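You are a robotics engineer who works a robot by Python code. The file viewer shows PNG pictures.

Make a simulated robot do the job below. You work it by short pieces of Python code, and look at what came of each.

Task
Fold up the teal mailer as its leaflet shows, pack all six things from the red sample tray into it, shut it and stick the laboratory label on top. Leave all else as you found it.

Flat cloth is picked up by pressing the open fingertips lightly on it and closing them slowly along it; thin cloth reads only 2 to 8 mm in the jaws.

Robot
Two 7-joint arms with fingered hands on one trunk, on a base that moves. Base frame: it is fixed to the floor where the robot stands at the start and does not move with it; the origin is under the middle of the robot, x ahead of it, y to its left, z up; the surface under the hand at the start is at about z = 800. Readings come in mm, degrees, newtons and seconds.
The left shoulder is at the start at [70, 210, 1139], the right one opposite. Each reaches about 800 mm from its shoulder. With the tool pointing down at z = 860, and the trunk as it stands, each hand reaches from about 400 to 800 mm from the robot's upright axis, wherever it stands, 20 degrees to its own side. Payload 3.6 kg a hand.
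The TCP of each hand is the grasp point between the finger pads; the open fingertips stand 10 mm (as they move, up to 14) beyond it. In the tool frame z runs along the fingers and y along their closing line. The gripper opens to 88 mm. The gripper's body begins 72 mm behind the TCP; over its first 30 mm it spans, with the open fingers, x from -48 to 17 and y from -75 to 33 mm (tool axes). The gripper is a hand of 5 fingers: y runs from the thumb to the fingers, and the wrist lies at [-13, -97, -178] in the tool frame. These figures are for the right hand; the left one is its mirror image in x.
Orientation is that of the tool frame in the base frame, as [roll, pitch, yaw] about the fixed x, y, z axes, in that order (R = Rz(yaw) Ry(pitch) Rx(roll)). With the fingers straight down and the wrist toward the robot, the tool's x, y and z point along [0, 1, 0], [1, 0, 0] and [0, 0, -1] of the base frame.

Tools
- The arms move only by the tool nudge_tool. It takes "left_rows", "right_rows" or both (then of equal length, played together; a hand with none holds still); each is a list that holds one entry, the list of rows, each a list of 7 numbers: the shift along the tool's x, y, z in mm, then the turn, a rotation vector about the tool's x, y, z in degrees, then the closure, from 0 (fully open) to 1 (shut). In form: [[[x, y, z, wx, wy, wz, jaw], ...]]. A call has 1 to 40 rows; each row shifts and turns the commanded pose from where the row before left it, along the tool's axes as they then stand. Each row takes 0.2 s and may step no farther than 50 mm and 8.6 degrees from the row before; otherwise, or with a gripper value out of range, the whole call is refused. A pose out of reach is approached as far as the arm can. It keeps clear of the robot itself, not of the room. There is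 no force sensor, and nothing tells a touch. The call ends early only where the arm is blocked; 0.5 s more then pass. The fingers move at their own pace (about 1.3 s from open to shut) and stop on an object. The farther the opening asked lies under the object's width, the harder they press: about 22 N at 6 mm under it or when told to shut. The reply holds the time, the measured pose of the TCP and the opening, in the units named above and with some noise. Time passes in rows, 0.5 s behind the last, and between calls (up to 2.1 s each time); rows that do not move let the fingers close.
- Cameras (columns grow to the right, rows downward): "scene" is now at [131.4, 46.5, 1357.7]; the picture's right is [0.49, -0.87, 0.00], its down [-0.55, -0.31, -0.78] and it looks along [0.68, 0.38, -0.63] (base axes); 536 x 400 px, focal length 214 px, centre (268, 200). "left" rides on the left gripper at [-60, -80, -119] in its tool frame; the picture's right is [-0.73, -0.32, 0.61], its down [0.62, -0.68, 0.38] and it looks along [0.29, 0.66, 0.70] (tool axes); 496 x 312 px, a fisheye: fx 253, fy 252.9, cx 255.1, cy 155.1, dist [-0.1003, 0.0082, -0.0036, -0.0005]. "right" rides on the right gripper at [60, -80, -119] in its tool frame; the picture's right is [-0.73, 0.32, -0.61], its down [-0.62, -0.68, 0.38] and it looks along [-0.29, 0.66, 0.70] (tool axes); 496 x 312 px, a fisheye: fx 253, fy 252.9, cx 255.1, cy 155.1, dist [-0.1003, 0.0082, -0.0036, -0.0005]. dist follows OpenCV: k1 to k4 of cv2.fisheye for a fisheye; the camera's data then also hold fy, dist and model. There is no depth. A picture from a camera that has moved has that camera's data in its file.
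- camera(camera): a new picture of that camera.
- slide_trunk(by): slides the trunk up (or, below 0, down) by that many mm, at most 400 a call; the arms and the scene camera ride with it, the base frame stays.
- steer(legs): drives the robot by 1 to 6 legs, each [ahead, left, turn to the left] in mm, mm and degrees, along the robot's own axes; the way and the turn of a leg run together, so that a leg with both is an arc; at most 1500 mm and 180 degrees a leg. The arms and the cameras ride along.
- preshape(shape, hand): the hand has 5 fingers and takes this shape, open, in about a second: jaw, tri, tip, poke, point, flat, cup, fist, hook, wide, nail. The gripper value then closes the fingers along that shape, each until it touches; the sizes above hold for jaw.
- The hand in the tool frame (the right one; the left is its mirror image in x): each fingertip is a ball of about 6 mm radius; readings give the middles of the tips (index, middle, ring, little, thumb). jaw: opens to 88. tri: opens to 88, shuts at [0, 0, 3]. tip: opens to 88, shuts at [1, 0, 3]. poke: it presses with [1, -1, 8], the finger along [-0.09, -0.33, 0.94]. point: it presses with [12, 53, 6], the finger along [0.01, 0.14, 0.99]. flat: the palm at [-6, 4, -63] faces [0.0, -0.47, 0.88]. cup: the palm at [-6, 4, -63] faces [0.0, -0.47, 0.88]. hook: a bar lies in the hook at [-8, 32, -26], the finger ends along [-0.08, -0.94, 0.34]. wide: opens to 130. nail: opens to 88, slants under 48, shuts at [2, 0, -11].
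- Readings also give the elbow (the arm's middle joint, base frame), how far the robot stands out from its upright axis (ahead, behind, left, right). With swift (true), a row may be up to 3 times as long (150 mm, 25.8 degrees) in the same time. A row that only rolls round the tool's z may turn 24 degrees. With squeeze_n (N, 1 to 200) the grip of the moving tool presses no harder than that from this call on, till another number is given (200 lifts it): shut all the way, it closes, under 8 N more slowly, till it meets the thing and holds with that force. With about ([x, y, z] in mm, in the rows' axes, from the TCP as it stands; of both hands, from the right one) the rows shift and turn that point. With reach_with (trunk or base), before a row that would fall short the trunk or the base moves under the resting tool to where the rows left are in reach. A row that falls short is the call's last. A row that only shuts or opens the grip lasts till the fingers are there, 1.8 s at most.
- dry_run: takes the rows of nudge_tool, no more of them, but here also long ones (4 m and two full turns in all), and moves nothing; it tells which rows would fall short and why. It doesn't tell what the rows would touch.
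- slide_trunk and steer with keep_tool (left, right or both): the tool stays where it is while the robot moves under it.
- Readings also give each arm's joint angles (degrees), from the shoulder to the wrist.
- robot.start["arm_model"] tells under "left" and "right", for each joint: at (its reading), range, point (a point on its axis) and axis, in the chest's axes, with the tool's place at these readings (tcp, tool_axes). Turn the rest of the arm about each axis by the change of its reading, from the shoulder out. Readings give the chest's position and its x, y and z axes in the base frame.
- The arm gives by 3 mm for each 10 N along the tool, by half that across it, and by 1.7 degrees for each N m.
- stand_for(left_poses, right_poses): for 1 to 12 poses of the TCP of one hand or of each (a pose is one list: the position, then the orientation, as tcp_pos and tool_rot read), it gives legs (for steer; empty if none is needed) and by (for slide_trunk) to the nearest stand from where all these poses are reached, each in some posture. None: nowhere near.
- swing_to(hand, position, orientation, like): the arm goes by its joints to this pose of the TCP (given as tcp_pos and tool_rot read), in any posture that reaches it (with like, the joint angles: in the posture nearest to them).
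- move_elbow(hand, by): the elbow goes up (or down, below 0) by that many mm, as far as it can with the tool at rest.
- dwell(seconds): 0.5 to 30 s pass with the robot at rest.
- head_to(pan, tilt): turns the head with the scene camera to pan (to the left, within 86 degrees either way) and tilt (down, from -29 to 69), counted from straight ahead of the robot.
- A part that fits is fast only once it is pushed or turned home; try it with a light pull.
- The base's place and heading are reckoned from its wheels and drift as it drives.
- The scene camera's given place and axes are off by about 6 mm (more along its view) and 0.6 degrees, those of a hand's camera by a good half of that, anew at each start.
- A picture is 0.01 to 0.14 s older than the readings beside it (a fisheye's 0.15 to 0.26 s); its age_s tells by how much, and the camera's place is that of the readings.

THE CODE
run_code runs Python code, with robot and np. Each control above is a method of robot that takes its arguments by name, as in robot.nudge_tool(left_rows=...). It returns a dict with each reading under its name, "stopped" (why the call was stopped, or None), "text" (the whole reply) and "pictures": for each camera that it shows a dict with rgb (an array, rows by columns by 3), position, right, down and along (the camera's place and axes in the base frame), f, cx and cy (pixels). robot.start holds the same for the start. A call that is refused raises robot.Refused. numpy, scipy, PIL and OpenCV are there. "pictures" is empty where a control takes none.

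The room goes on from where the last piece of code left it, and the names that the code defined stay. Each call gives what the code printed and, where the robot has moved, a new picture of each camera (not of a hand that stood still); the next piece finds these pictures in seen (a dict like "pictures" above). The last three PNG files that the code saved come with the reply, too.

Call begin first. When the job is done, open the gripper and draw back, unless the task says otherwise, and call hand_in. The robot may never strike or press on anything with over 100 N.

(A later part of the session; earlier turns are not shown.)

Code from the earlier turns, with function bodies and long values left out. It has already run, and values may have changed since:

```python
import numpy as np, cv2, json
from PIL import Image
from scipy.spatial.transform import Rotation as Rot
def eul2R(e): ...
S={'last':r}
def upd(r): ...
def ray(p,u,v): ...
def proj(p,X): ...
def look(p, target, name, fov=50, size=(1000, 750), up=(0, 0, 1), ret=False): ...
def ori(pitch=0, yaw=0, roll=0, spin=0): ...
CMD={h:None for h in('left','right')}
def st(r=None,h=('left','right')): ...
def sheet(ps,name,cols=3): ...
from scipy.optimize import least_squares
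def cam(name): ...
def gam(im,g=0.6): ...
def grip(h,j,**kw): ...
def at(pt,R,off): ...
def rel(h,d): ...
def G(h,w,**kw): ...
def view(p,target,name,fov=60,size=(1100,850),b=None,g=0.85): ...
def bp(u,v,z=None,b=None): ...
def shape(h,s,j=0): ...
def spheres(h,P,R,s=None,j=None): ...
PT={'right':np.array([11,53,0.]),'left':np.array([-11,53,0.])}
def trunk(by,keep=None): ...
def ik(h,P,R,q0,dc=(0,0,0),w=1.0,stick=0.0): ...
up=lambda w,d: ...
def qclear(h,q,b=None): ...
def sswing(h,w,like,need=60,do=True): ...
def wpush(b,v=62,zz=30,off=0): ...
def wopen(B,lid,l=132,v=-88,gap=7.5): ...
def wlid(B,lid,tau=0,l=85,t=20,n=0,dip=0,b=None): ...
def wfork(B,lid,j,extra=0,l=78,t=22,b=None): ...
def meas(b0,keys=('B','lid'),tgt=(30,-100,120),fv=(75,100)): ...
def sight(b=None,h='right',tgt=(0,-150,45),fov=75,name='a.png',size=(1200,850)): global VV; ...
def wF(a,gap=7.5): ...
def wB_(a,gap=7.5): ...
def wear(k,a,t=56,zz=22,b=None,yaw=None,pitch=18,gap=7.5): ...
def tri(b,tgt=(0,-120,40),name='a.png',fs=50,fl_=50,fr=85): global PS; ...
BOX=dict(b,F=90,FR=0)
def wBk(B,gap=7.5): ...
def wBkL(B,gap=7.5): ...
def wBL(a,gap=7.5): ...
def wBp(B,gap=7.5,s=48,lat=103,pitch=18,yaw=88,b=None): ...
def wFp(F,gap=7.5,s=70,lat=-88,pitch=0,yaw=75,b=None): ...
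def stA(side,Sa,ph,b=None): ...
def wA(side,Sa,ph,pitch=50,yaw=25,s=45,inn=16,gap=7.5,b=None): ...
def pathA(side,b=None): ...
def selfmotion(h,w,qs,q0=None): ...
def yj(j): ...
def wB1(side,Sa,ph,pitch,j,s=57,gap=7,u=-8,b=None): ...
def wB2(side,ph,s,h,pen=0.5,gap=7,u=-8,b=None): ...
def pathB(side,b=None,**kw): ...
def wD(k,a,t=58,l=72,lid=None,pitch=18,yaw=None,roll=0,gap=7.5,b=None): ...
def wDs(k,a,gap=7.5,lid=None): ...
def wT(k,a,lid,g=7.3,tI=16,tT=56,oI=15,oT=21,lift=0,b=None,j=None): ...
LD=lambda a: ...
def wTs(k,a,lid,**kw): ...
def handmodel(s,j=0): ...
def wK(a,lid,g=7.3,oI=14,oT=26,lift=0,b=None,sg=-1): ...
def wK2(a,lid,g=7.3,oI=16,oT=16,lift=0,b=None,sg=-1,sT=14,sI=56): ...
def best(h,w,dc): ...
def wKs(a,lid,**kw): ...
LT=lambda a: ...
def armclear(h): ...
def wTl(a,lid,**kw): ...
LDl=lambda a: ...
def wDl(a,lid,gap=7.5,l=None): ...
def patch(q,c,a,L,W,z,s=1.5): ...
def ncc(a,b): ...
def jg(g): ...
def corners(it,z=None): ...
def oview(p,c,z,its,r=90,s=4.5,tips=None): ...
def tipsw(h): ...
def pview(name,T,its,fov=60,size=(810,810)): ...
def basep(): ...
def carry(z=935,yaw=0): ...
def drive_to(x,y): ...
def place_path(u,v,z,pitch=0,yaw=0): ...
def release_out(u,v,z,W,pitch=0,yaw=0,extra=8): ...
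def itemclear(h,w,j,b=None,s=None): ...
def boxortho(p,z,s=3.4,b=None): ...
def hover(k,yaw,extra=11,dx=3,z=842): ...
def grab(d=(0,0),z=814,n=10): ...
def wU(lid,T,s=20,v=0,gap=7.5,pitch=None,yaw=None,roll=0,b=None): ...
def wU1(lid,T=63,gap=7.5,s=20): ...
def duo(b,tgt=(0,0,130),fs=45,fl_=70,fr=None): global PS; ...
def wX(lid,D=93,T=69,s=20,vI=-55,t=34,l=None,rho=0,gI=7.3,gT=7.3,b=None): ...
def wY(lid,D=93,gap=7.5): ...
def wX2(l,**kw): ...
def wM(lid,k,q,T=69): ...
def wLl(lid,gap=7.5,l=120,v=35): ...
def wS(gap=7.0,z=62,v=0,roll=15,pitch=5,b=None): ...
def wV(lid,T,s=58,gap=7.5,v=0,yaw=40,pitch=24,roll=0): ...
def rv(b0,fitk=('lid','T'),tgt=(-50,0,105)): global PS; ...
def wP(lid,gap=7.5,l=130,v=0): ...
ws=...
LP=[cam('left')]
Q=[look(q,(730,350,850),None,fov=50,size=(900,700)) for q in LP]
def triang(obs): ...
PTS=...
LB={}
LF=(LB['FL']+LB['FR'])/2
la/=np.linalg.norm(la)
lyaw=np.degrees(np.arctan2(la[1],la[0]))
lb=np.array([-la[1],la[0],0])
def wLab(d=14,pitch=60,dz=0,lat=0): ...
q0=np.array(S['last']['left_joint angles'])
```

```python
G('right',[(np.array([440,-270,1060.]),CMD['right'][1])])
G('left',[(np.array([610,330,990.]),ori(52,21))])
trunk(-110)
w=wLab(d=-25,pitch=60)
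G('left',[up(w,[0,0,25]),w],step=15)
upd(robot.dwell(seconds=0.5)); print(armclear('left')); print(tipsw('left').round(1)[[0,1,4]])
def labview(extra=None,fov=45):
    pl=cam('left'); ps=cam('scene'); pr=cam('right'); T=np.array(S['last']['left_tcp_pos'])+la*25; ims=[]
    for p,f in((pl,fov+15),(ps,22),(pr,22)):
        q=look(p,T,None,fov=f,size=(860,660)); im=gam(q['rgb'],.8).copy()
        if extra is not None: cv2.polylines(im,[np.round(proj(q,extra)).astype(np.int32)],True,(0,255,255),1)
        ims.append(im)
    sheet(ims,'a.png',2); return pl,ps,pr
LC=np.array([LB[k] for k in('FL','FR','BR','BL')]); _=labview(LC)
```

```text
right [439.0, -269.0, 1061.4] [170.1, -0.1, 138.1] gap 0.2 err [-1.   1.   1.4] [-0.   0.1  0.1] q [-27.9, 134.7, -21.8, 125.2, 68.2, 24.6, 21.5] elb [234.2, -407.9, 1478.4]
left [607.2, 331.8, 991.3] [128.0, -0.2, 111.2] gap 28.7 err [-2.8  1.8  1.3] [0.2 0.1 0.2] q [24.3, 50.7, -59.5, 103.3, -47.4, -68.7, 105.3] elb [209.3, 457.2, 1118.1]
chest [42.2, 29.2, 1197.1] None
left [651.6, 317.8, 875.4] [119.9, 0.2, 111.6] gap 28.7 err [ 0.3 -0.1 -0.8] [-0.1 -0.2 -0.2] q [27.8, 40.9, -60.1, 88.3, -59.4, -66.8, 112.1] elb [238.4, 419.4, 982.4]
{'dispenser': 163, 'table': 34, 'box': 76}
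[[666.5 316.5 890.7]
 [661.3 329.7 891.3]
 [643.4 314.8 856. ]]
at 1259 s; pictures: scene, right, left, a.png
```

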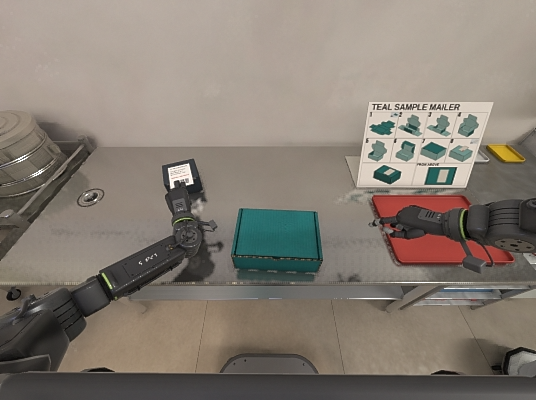

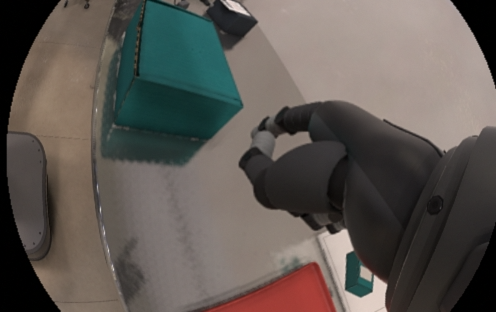

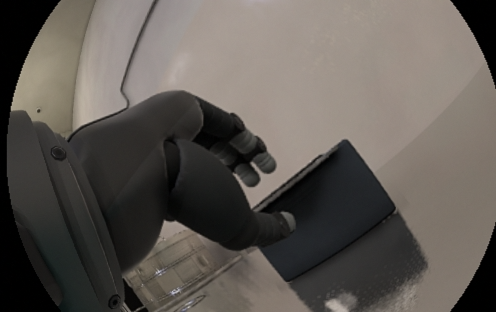

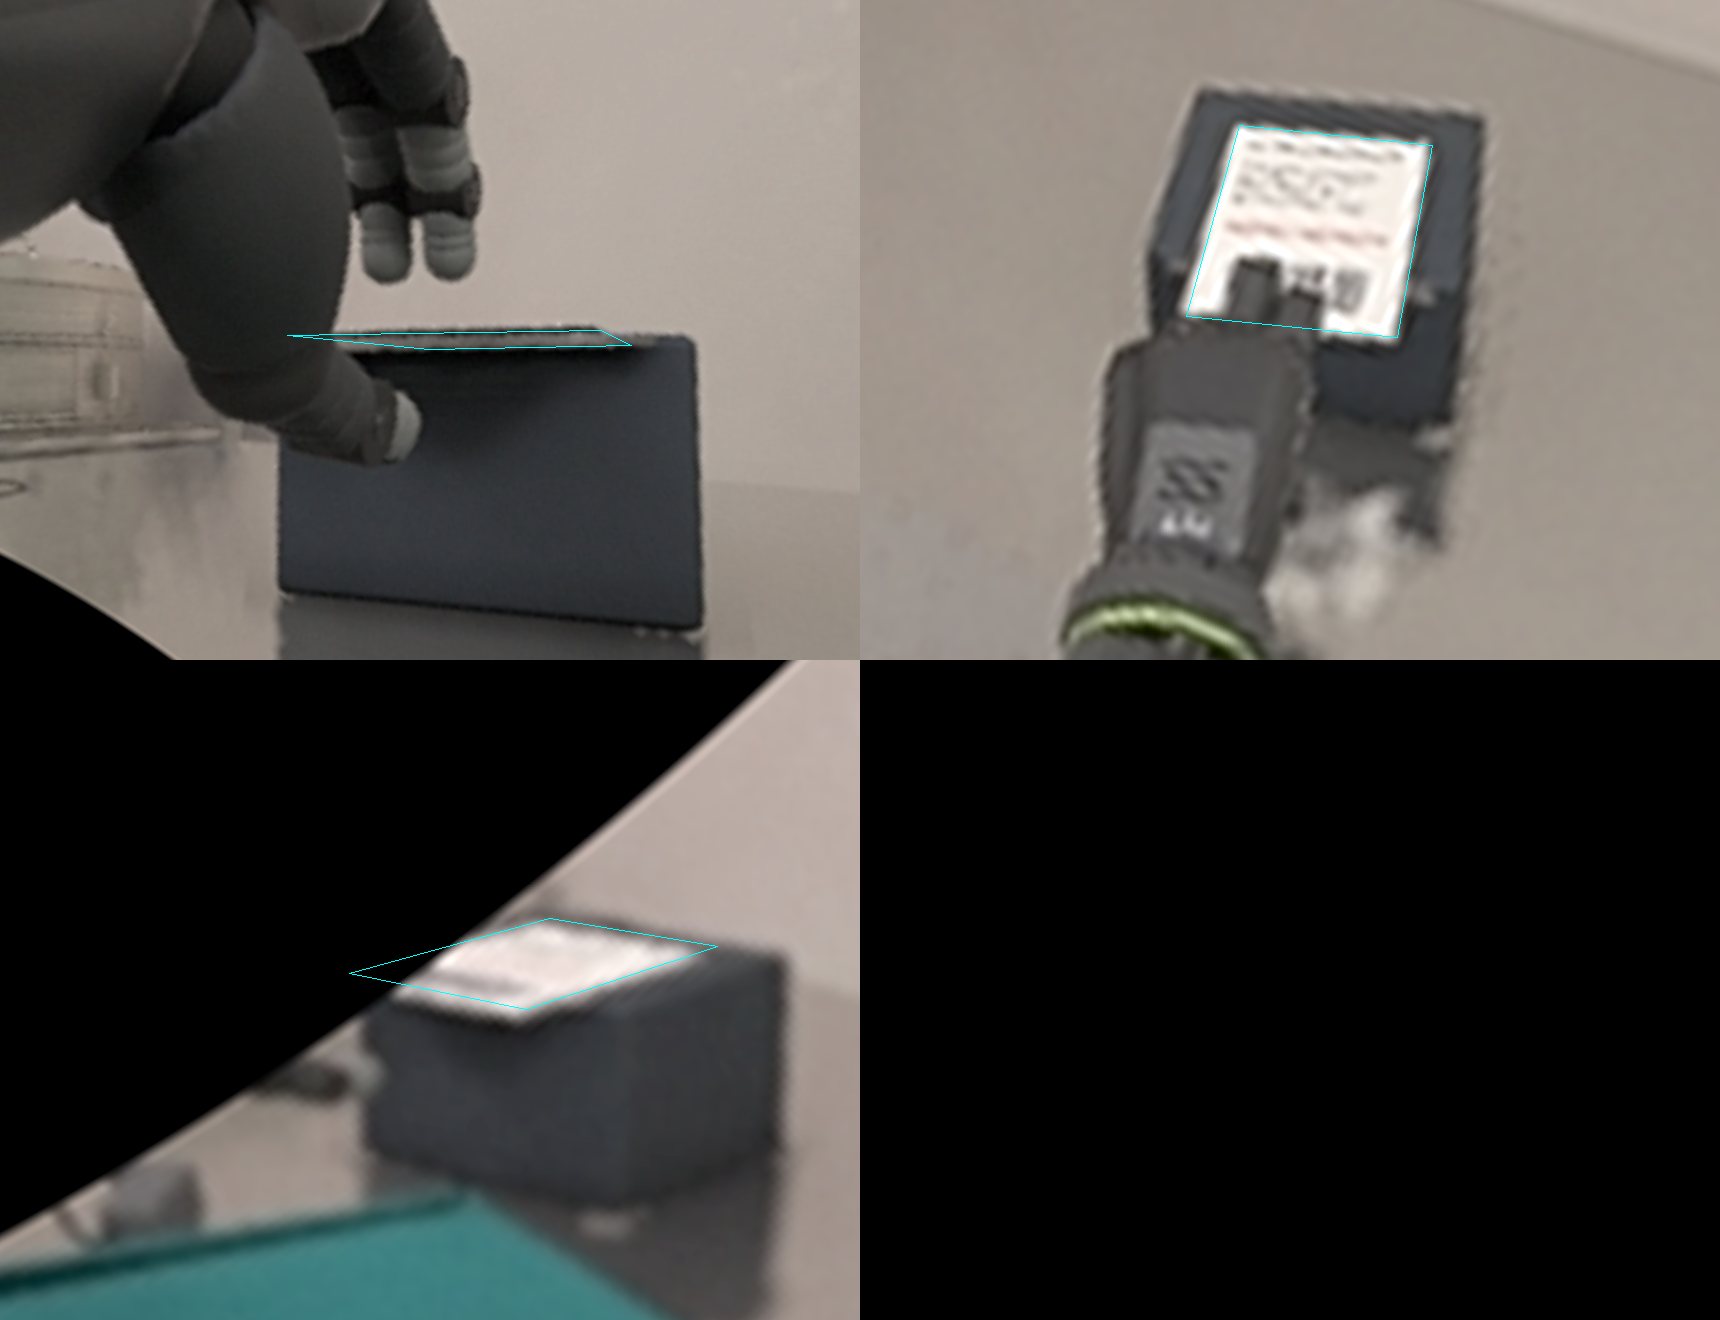

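```python
w=wLab(d=14,pitch=62,dz=0.8)
G('left',[w],step=8)
p0=cam('left')
grip('left',0.86); r=grip('left',1,squeeze_n=10); r=upd(robot.dwell(seconds=0.7)); st(r,['left']); print(tipsw('left').round(1)[[0,1,4]],r['left_fingertips'])
_=labview(LC)
```

```text
left [688.1, 331.8, 875.8] [118.0, 0.2, 111.7] gap 28.7 err [ 0.6 -0.6 -1.1] [-0.2 -0.1 -0.1] q [32.5, 38.1, -61.1, 78.2, -61.7, -62.9, 117.4] elb [260.9, 408.1, 990.1]
left [687.6, 331.6, 877.1] [117.6, 0.2, 111.6] gap 0.4 err [ 0.1 -0.8  0.2] [-0.  -0.4 -0.2] q [32.6, 38.0, -61.2, 78.1, -62.0, -63.1, 117.5] elb [260.9, 408.1, 990.1]
[[696.1 325.7 880.5]
 [690.9 339.9 881.3]
 [686.6 331.5 872.4]] [[-8.6, 5.6, 3.5], [6.5, 6.6, 3.5], [20.8, -5.3, -53.8], [30.8, -5.2, -59.0], [0.3, -4.6, 1.3]]
at 1264 s; pictures: scene, left, a.png
```

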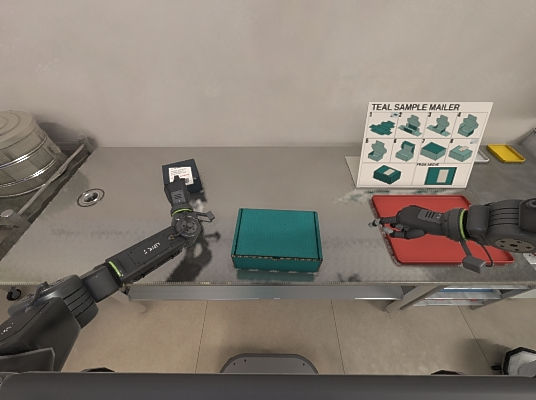

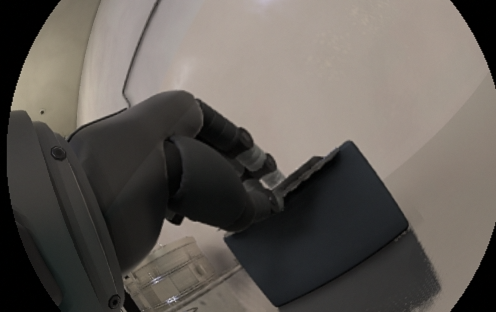

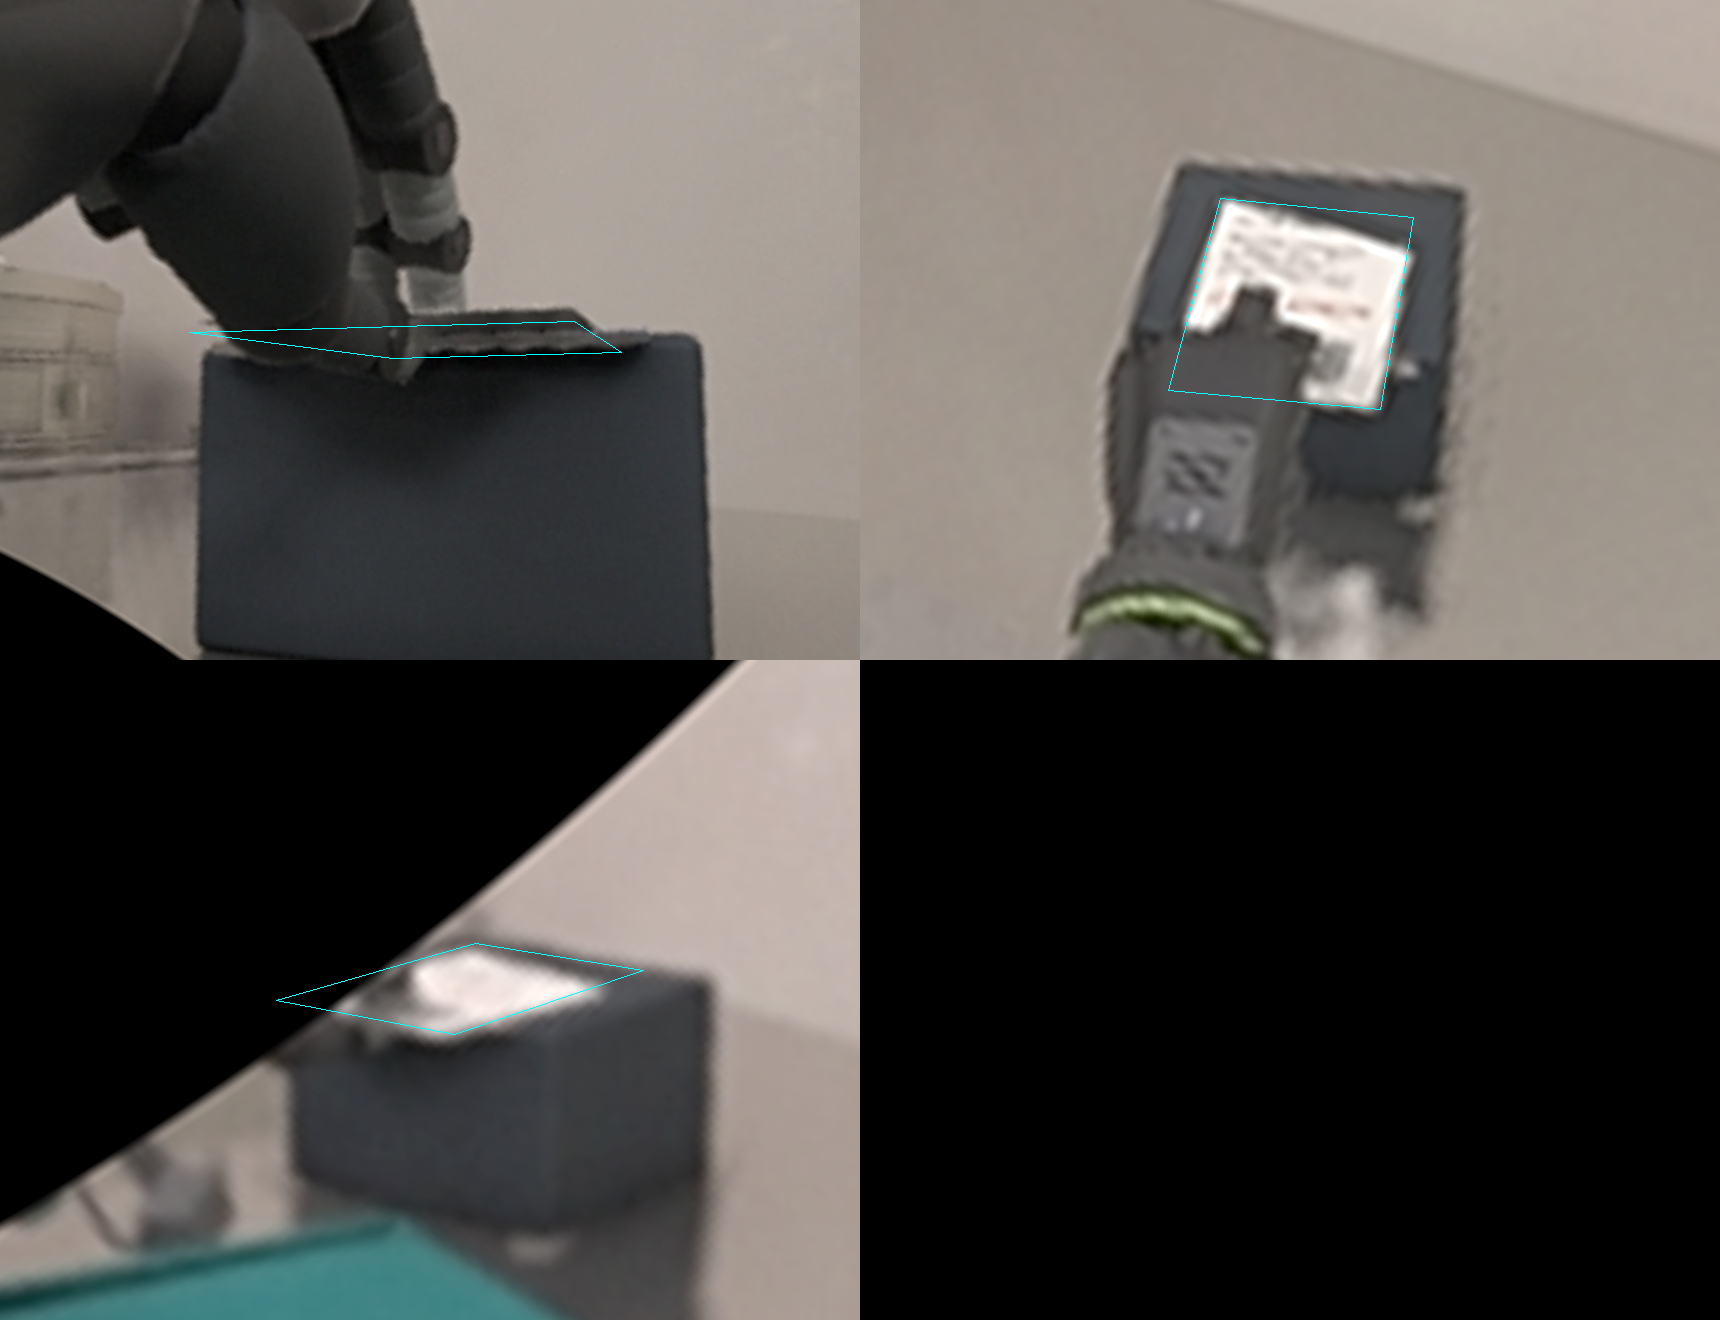

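```python
G('left',[rel('left',la*1+[0,0,10]),rel('left',la*3+[0,0,25])],step=5)
print(S['last']['left_fingertips'])
_=labview(LC)
```

```text
left [690.2, 333.3, 901.3] [117.9, 0.2, 111.6] gap 0.0 err [-0.1 -0.2 -0.6] [-0.1 -0.2 -0.2] q [33.3, 39.8, -59.5, 82.3, -58.8, -62.3, 113.3] elb [259.4, 417.0, 999.8]
[[-7.1, 2.9, 3.6], [7.1, 4.3, 2.8], [21.0, -4.3, -54.9], [31.4, -3.9, -59.7], [0.6, -4.8, 2.4]]
at 1266 s; pictures: scene, left, a.png
```

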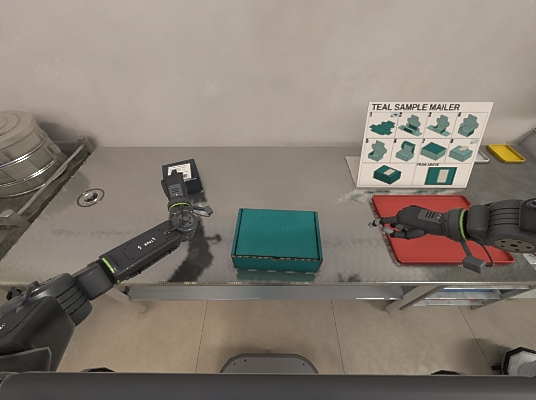

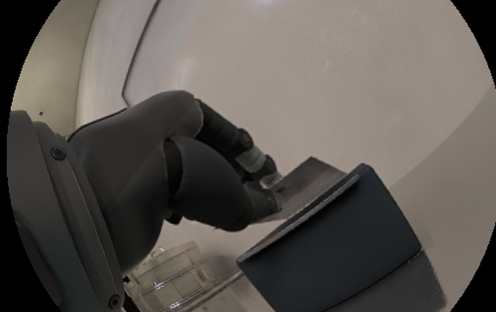

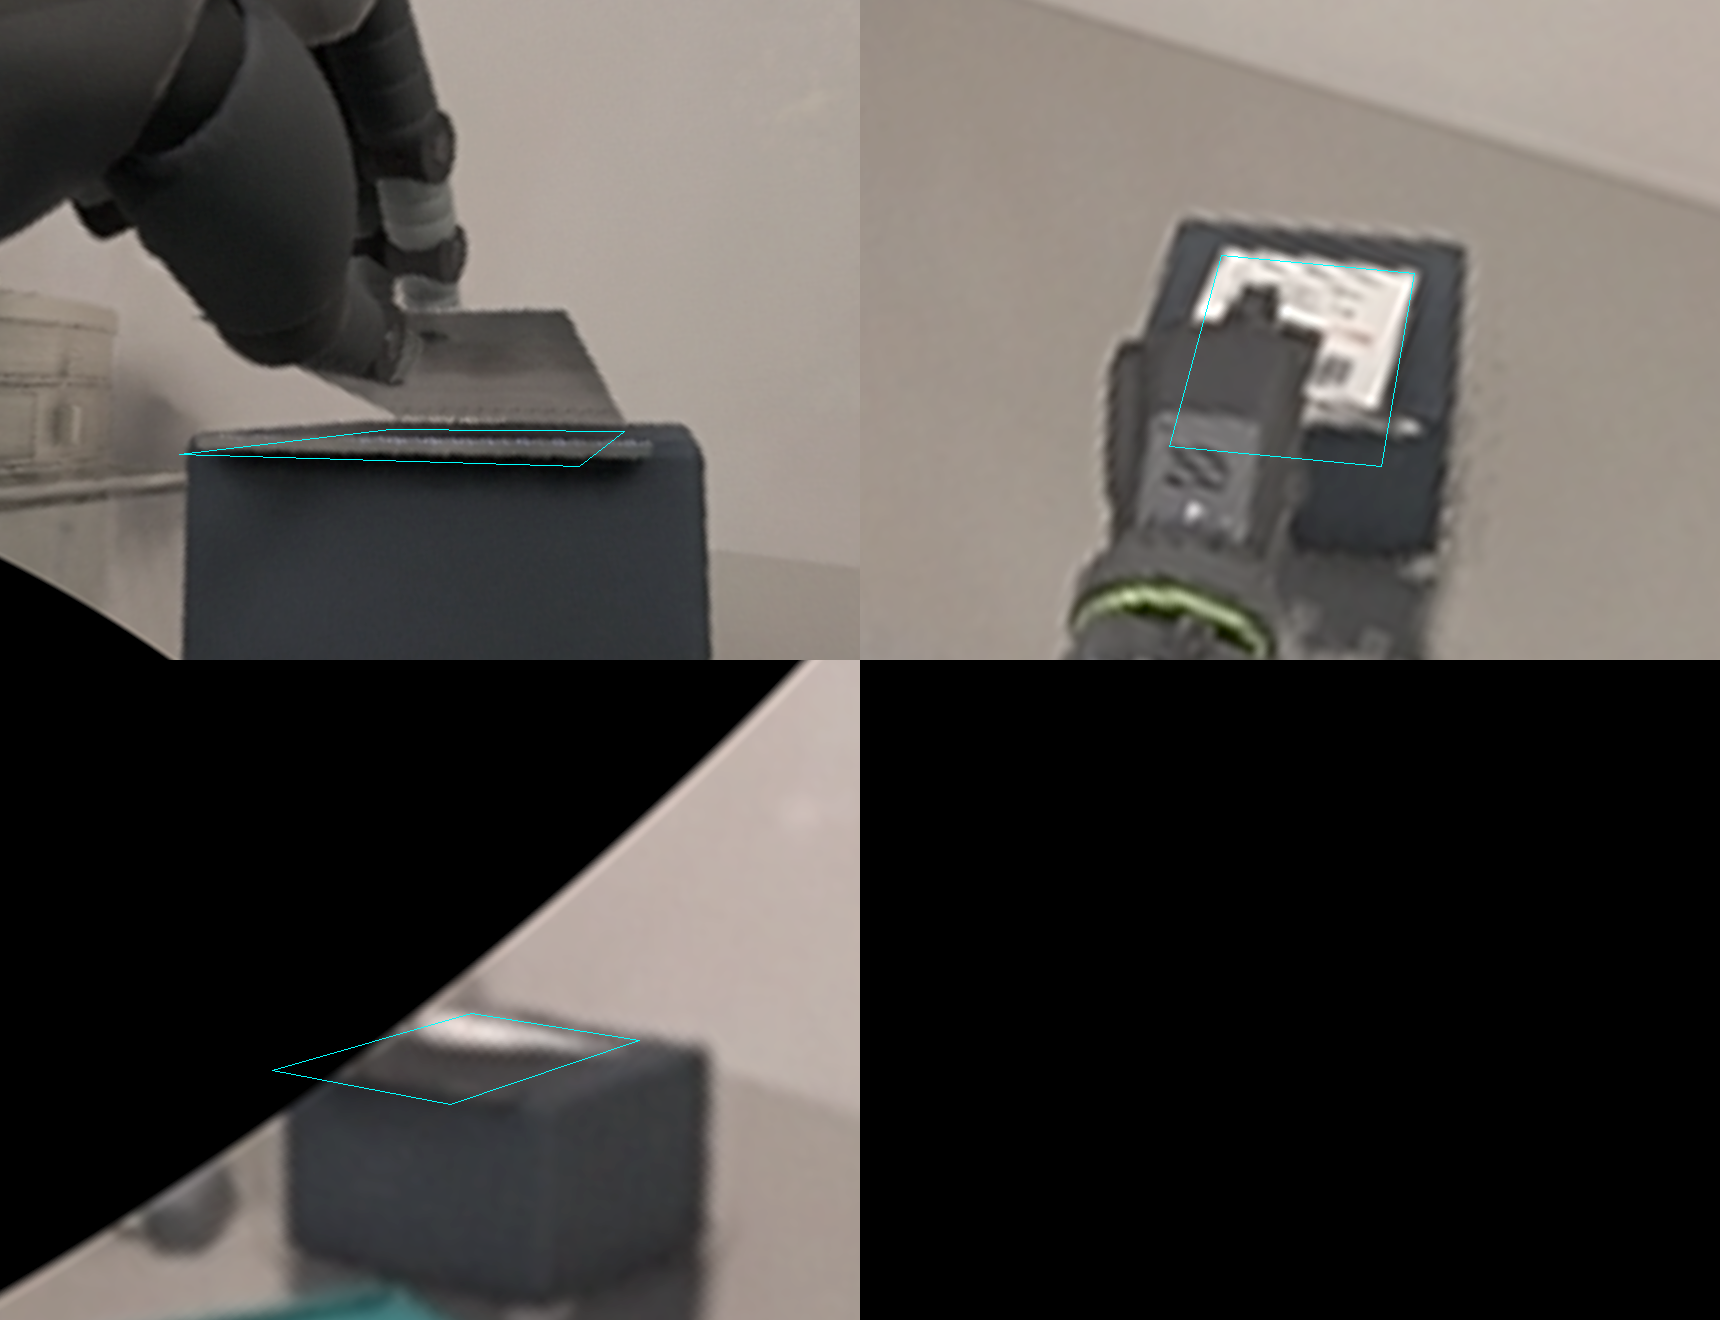

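```python
G('left',[rel('left',la*4+[0,0,20]),rel('left',la*2+[0,0,45])],step=6)
print(S['last']['left_fingertips'])
_=labview(LC)
```

```text
left [691.3, 334.4, 945.0] [118.0, 0.1, 111.6] gap 0.0 err [-0.8  0.2 -1.9] [-0.1 -0.  -0.2] q [34.3, 43.2, -56.7, 90.4, -53.0, -62.5, 105.6] elb [259.9, 430.8, 1007.4]
[[-7.1, 2.9, 3.6], [7.6, 4.2, 3.1], [21.0, -4.3, -54.9], [31.4, -3.9, -59.7], [0.8, -3.6, 2.4]]
at 1268 s; pictures: scene, left, a.png
```

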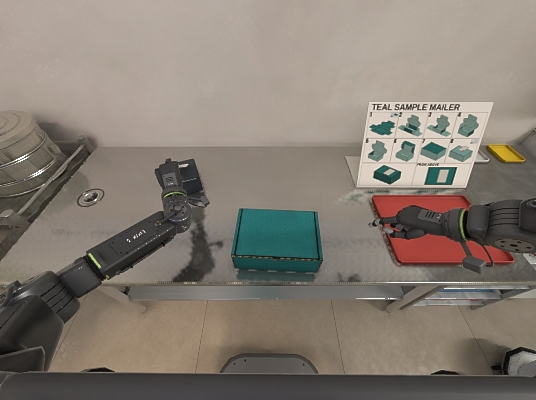

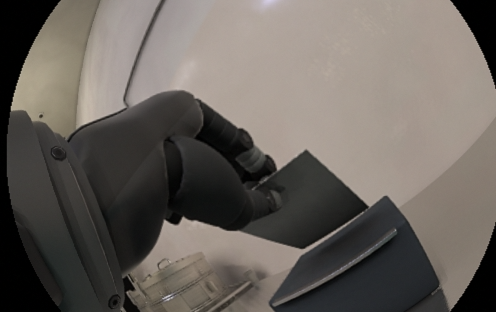

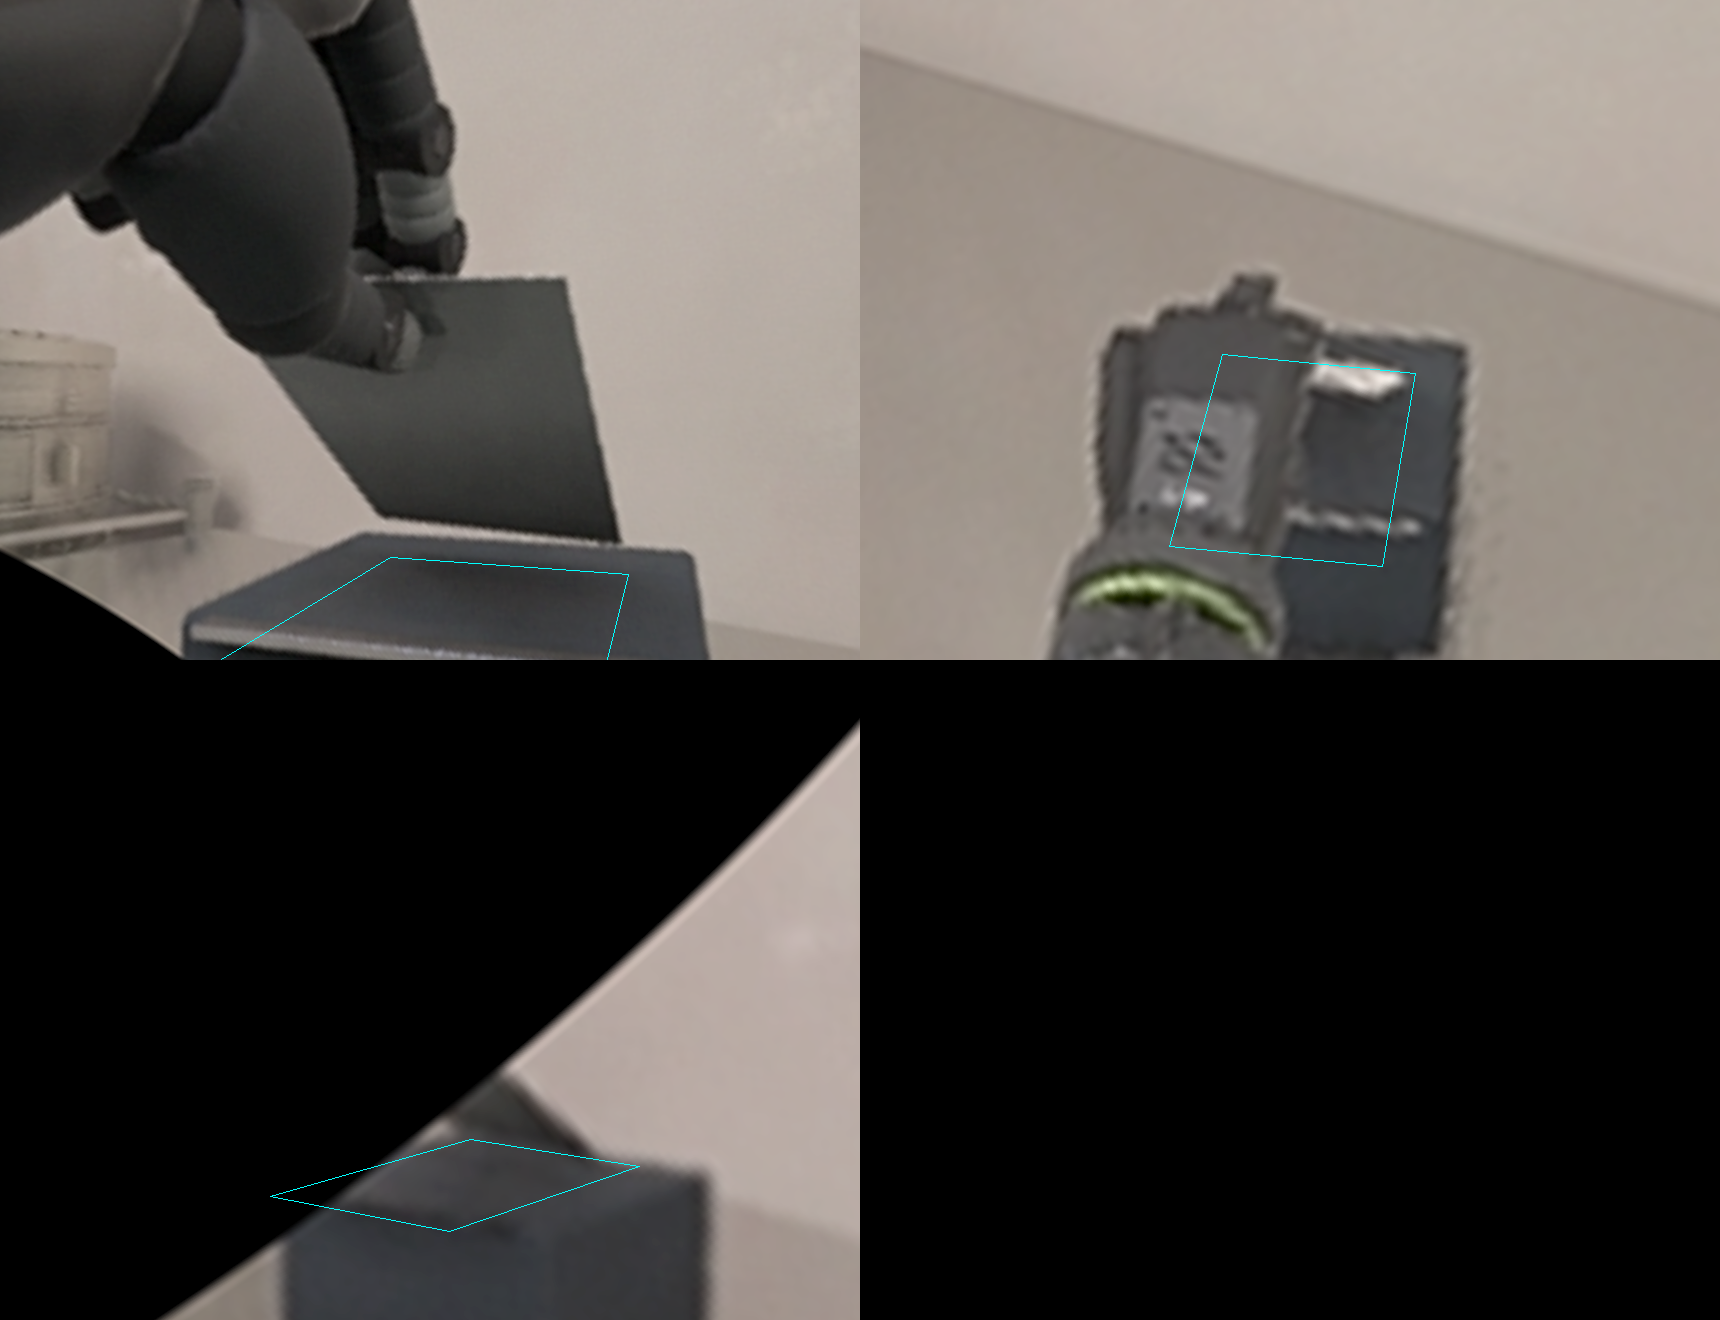

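```python
pl=cam('left'); r=S['last']; T=np.array(r['left_tcp_pos'])+la*25
q=look(pl,T,None,fov=60,size=(860,660)); Rt=eul2R(r['left_tool_rot']); Pt=np.array(r['left_tcp_pos'])
LL,LW=114.,76.
def labpts(x):
    R=Rot.from_rotvec(x[3:]).as_matrix(); return np.array([x[:3]+R@np.array(c) for c in[(LW/2,0,0),(-LW/2,0,0),(-LW/2,0,LL),(LW/2,0,LL)]])  # tool frame: near-left, near-right, far-right, far-left
def res(x):
    C=labpts(x); W=Pt+C@Rt.T; uv=proj(q,W); a,b_=uv[0],uv[3]; n=np.array([-(b_-a)[1],(b_-a)[0]]); n/=np.linalg.norm(n)
    a2,b2=uv[0],uv[1]; n2=np.array([-(b2-a2)[1],(b2-a2)[0]]); n2/=np.linalg.norm(n2)
    R=Rot.from_rotvec(x[3:]).as_matrix()
    return np.r_[uv[1]-(567,278),uv[2]-(620,542),uv[3]-(383,516),(np.array([258,352])-a)@n,(np.array([370,280])-a2)@n2,3*(np.array([0,0,3])-x[:3])@R[:,1]]
s=least_squares(res,[0,0,-11,0.1,0,0]); LX=s.x; print(LX[:3].round(1),np.degrees(LX[3:]).round(1),s.fun.round(1)); LT=labpts(LX); print(LT.round(1)); print((Pt+LT@Rt.T).round(1))
G('left',[rel('left',-la*30+[0,0,35])],step=12)
def labW():
    r=S['last']; return np.array(r['left_tcp_pos'])+LT@eul2R(r['left_tool_rot']).T
upd(robot.dwell(seconds=0.5)); _=labview(labW())
```

```text
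[  1.4   2.  -11.2] [ 5.5 -1.1  3.6] [-0.   0.2  2.4  0.5 -2.2 -0.9 -0.8 -0.3 -1.7]
[[ 39.3   4.3 -10.4]
 [-36.5  -0.3 -12. ]
 [-38.3 -11.3 101.4]
 [ 37.5  -6.7 103.1]]
[[670.2 368.3 953.6]
 [694.8 296.5 950.4]
 [783.8 329.7 887.5]
 [759.3 401.6 890.7]]
left [664.1, 322.9, 980.8] [118.0, 0.2, 111.5] gap 0.0 err [-0.2 -0.2 -1.1] [-0.2 -0.1 -0.3] q [33.6, 47.5, -56.0, 102.3, -48.1, -67.6, 98.8] elb [249.4, 444.7, 1019.8]
at 1270 s; pictures: scene, left, a.png
```

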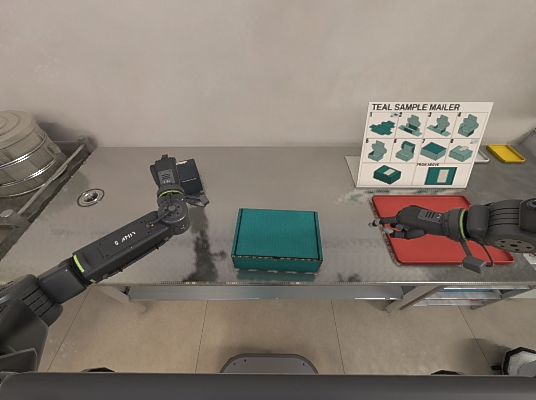

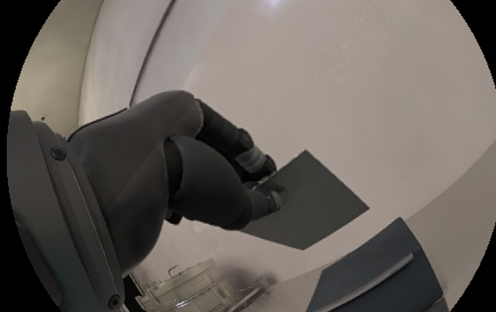

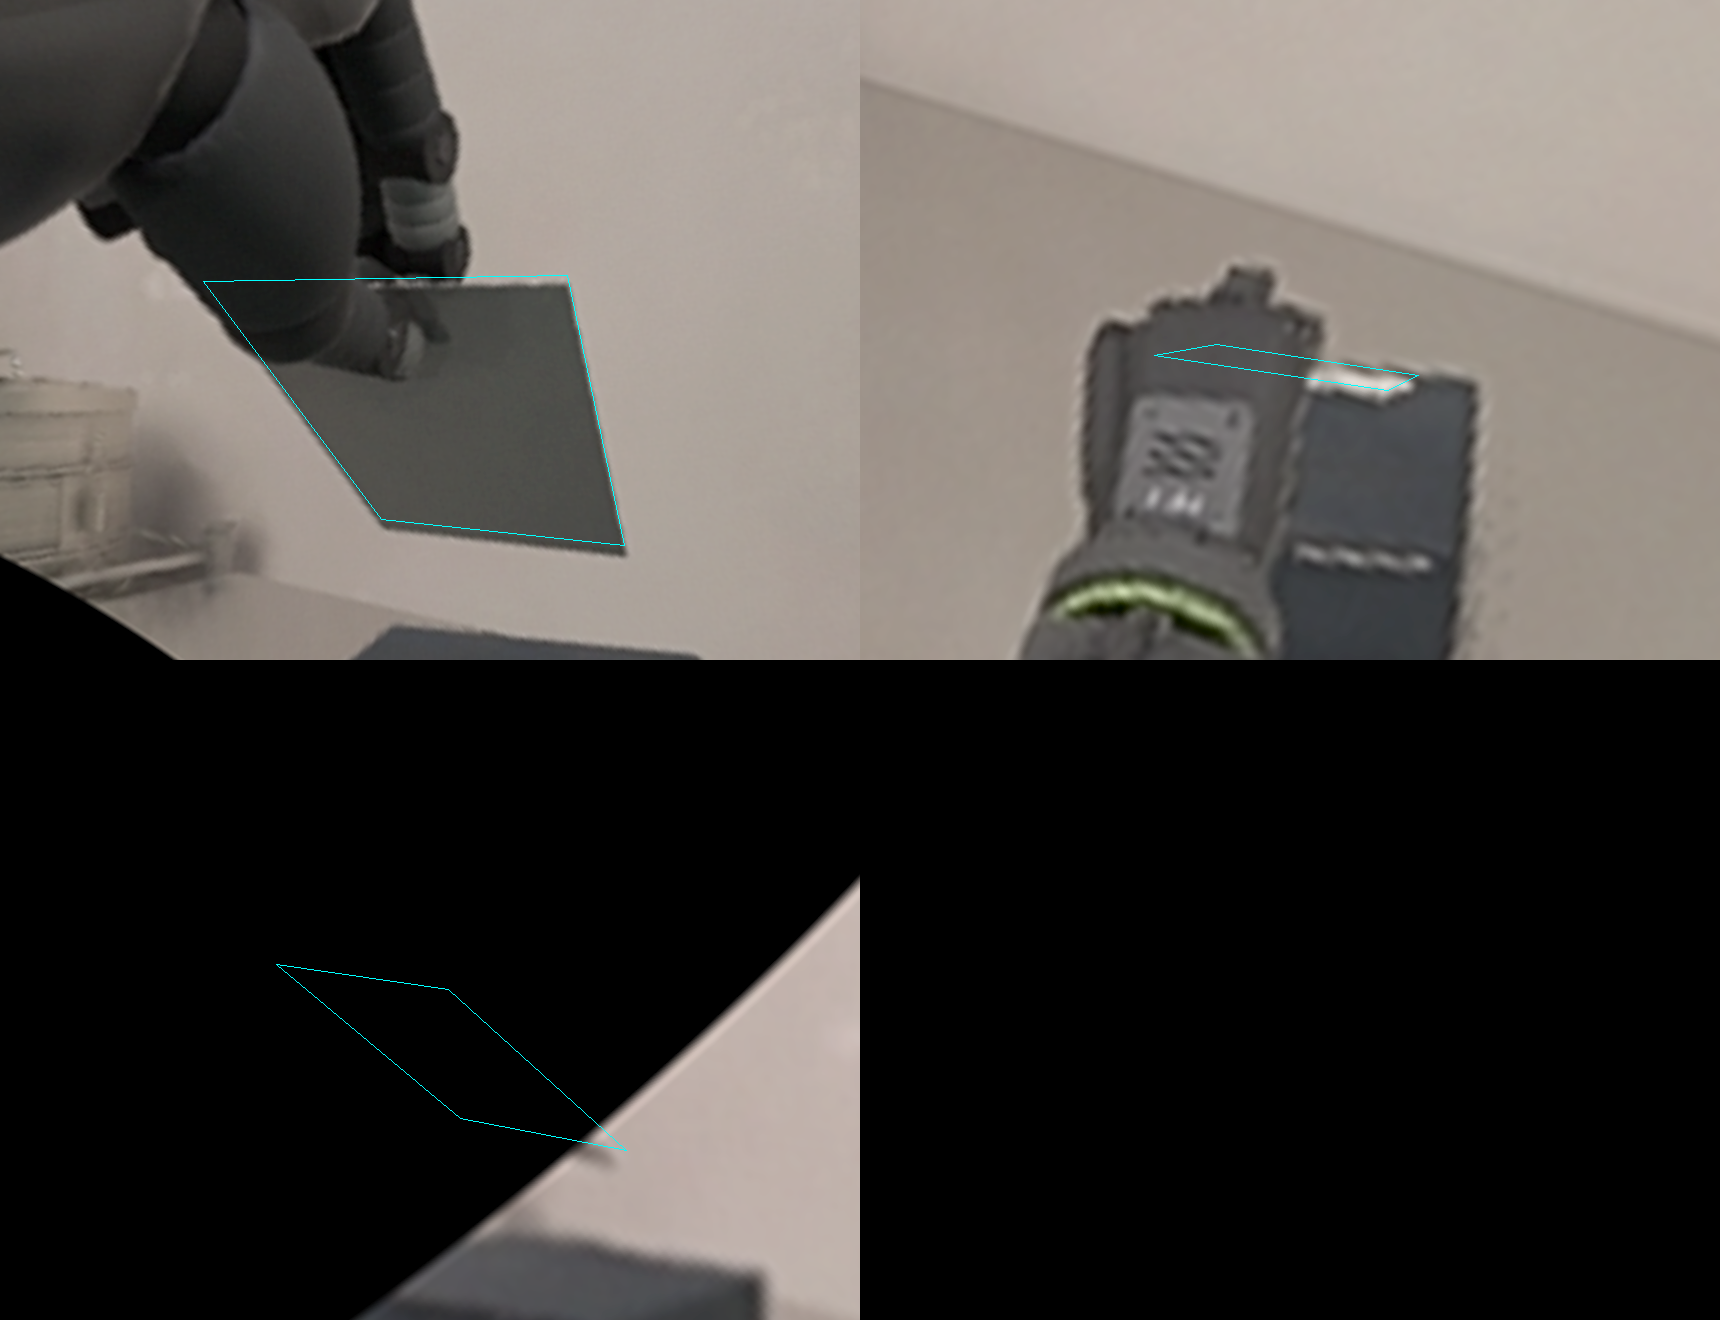

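```python
LT=LT+np.array([0,-1.5,0])
wl_=(bp(-44,-19,908),ori(76,BOX['th'])); wr_=at(bp(46,-19,891),ori(15,55),PT['right'])
ql=np.array(S['last']['left_joint angles']); qr=np.array([30,50,-60,100,40,-40,10.])
for dc in[(-100,-160,-60),(-140,-160,-100),(-140,-160,-40),(-100,-100,-100),(-140,-100,-60),(-180,-160,-100),(-140,-220,-100)]:
    q,e,m,pts=ik('left',wl_[0],wl_[1],ql,dc,stick=.01); q2,e2,m2,p2=ik('right',wr_[0],wr_[1],qr,dc)
    print(dc,'L e%.0f m%.0f'%(e,m),q.round(),pts[3].round(),pts[5].round(),'R e%.0f m%.0f'%(e2,m2),q2.round())
print(S['last']['chest position'])
```

```text
(-100, -160, -60) L e0 m30 [  4.  34. -45. 114. -92. -50. 108.] [ 52. 229. 873.] [251.  15. 857.] R e0 m40 [ 67.  21. -77.  86.  59. -41.  11.]
(-140, -160, -100) L e0 m30 [ 12.  32. -43. 114. -82. -46. 101.] [ 47. 224. 838.] [251.  15. 857.] R e0 m40 [ 73.  18. -77.  76.  71. -41.   2.]
(-140, -160, -40) L e0 m31 [ 12.  32. -48. 104. -93. -50. 114.] [ 45. 219. 895.] [251.  15. 857.] R e0 m39 [ 65.  16. -74.  72.  67. -38.  -3.]
(-100, -100, -100) L e0 m26 [  8.  24. -47. 118. -86. -48.  92.] [ 70. 241. 813.] [251.  15. 857.] R e0 m39 [ 71.  32. -77.  94.  68. -42.   7.]
(-140, -100, -60) L e0 m31 [ 14.  23. -50. 104. -91. -50. 104.] [ 59. 236. 859.] [251.  15. 857.] R e0 m41 [ 66.  25. -73.  79.  73. -40.  -7.]
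(-180, -160, -100) L e0 m36 [ 19.  31. -45. 107. -80. -45. 104.] [ 39. 216. 845.] [251.  15. 857.] R e0 m35 [ 74.  12. -75.  61.  80. -42. -12.]
(-140, -220, -100) L e0 m28 [  9.  42. -39. 116. -82. -45. 110.] [ 32. 209. 865.] [251.  15. 857.] R e0 m31 [ 75.   8. -79.  68.  69. -40.   6.]
[43.6, 27.3, 1196.3]
at 1270 s; pictures: none, as the robot has not moved
```

```python
import inspect
pl,ps,pr=labview(labW())
Image.fromarray(cv2.resize(ps['rgb'],None,fx=2.5,fy=2.5,interpolation=cv2.INTER_CUBIC)).save('b.png')
print(S['last']['text'])
```

```text
t: 1270.0
left_tcp_pos: [664.2, 323.0, 980.9]
left_tool_rot: [118.0, 0.2, 111.7]
left_finger_gap: 0.0
left_shape: tri
left_fingertips: [[-7.1, 2.9, 3.6], [7.6, 4.2, 3.1], [21.0, -4.3, -54.9], [31.4, -3.9, -59.7], [0.8, -3.6, 2.4]]
left_joint angles: [33.6, 47.5, -56.0, 102.3, -48.2, -67.6, 98.8]
left_elbow: [249.4, 444.7, 1019.8]
right_tcp_pos: [440.3, -269.0, 950.1]
right_tool_rot: [170.1, -0.1, 138.1]
right_finger_gap: 0.2
right_shape: point
right_fingertips: [[11.9, 52.9, 0.6], [-8.5, -5.6, -48.6], [-21.3, -8.5, -54.0], [-30.8, -7.3, -56.1], [14.2, 26.0, -21.4]]
right_joint angles: [-27.5, 134.2, -21.6, 125.2, 67.4, 24.0, 22.0]
right_elbow: [228.5, -408.9, 1369.1]
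trunk travel left (down, up): [-733.0, 207.0]
robot x, y, heading: [40.1, 28.8, 0.0]
stands out: [640.0, 267.0, 497.0, 510.0]
chest position: [43.6, 27.3, 1196.3]
chest axes: [[1.0, 0.001, -0.0022], [-0.001, 1.0, 0.0003], [0.0022, -0.0003, 1.0]]
head pan, tilt: [0.0, 50.0]
at 1270 s; pictures: a.png, b.png
```

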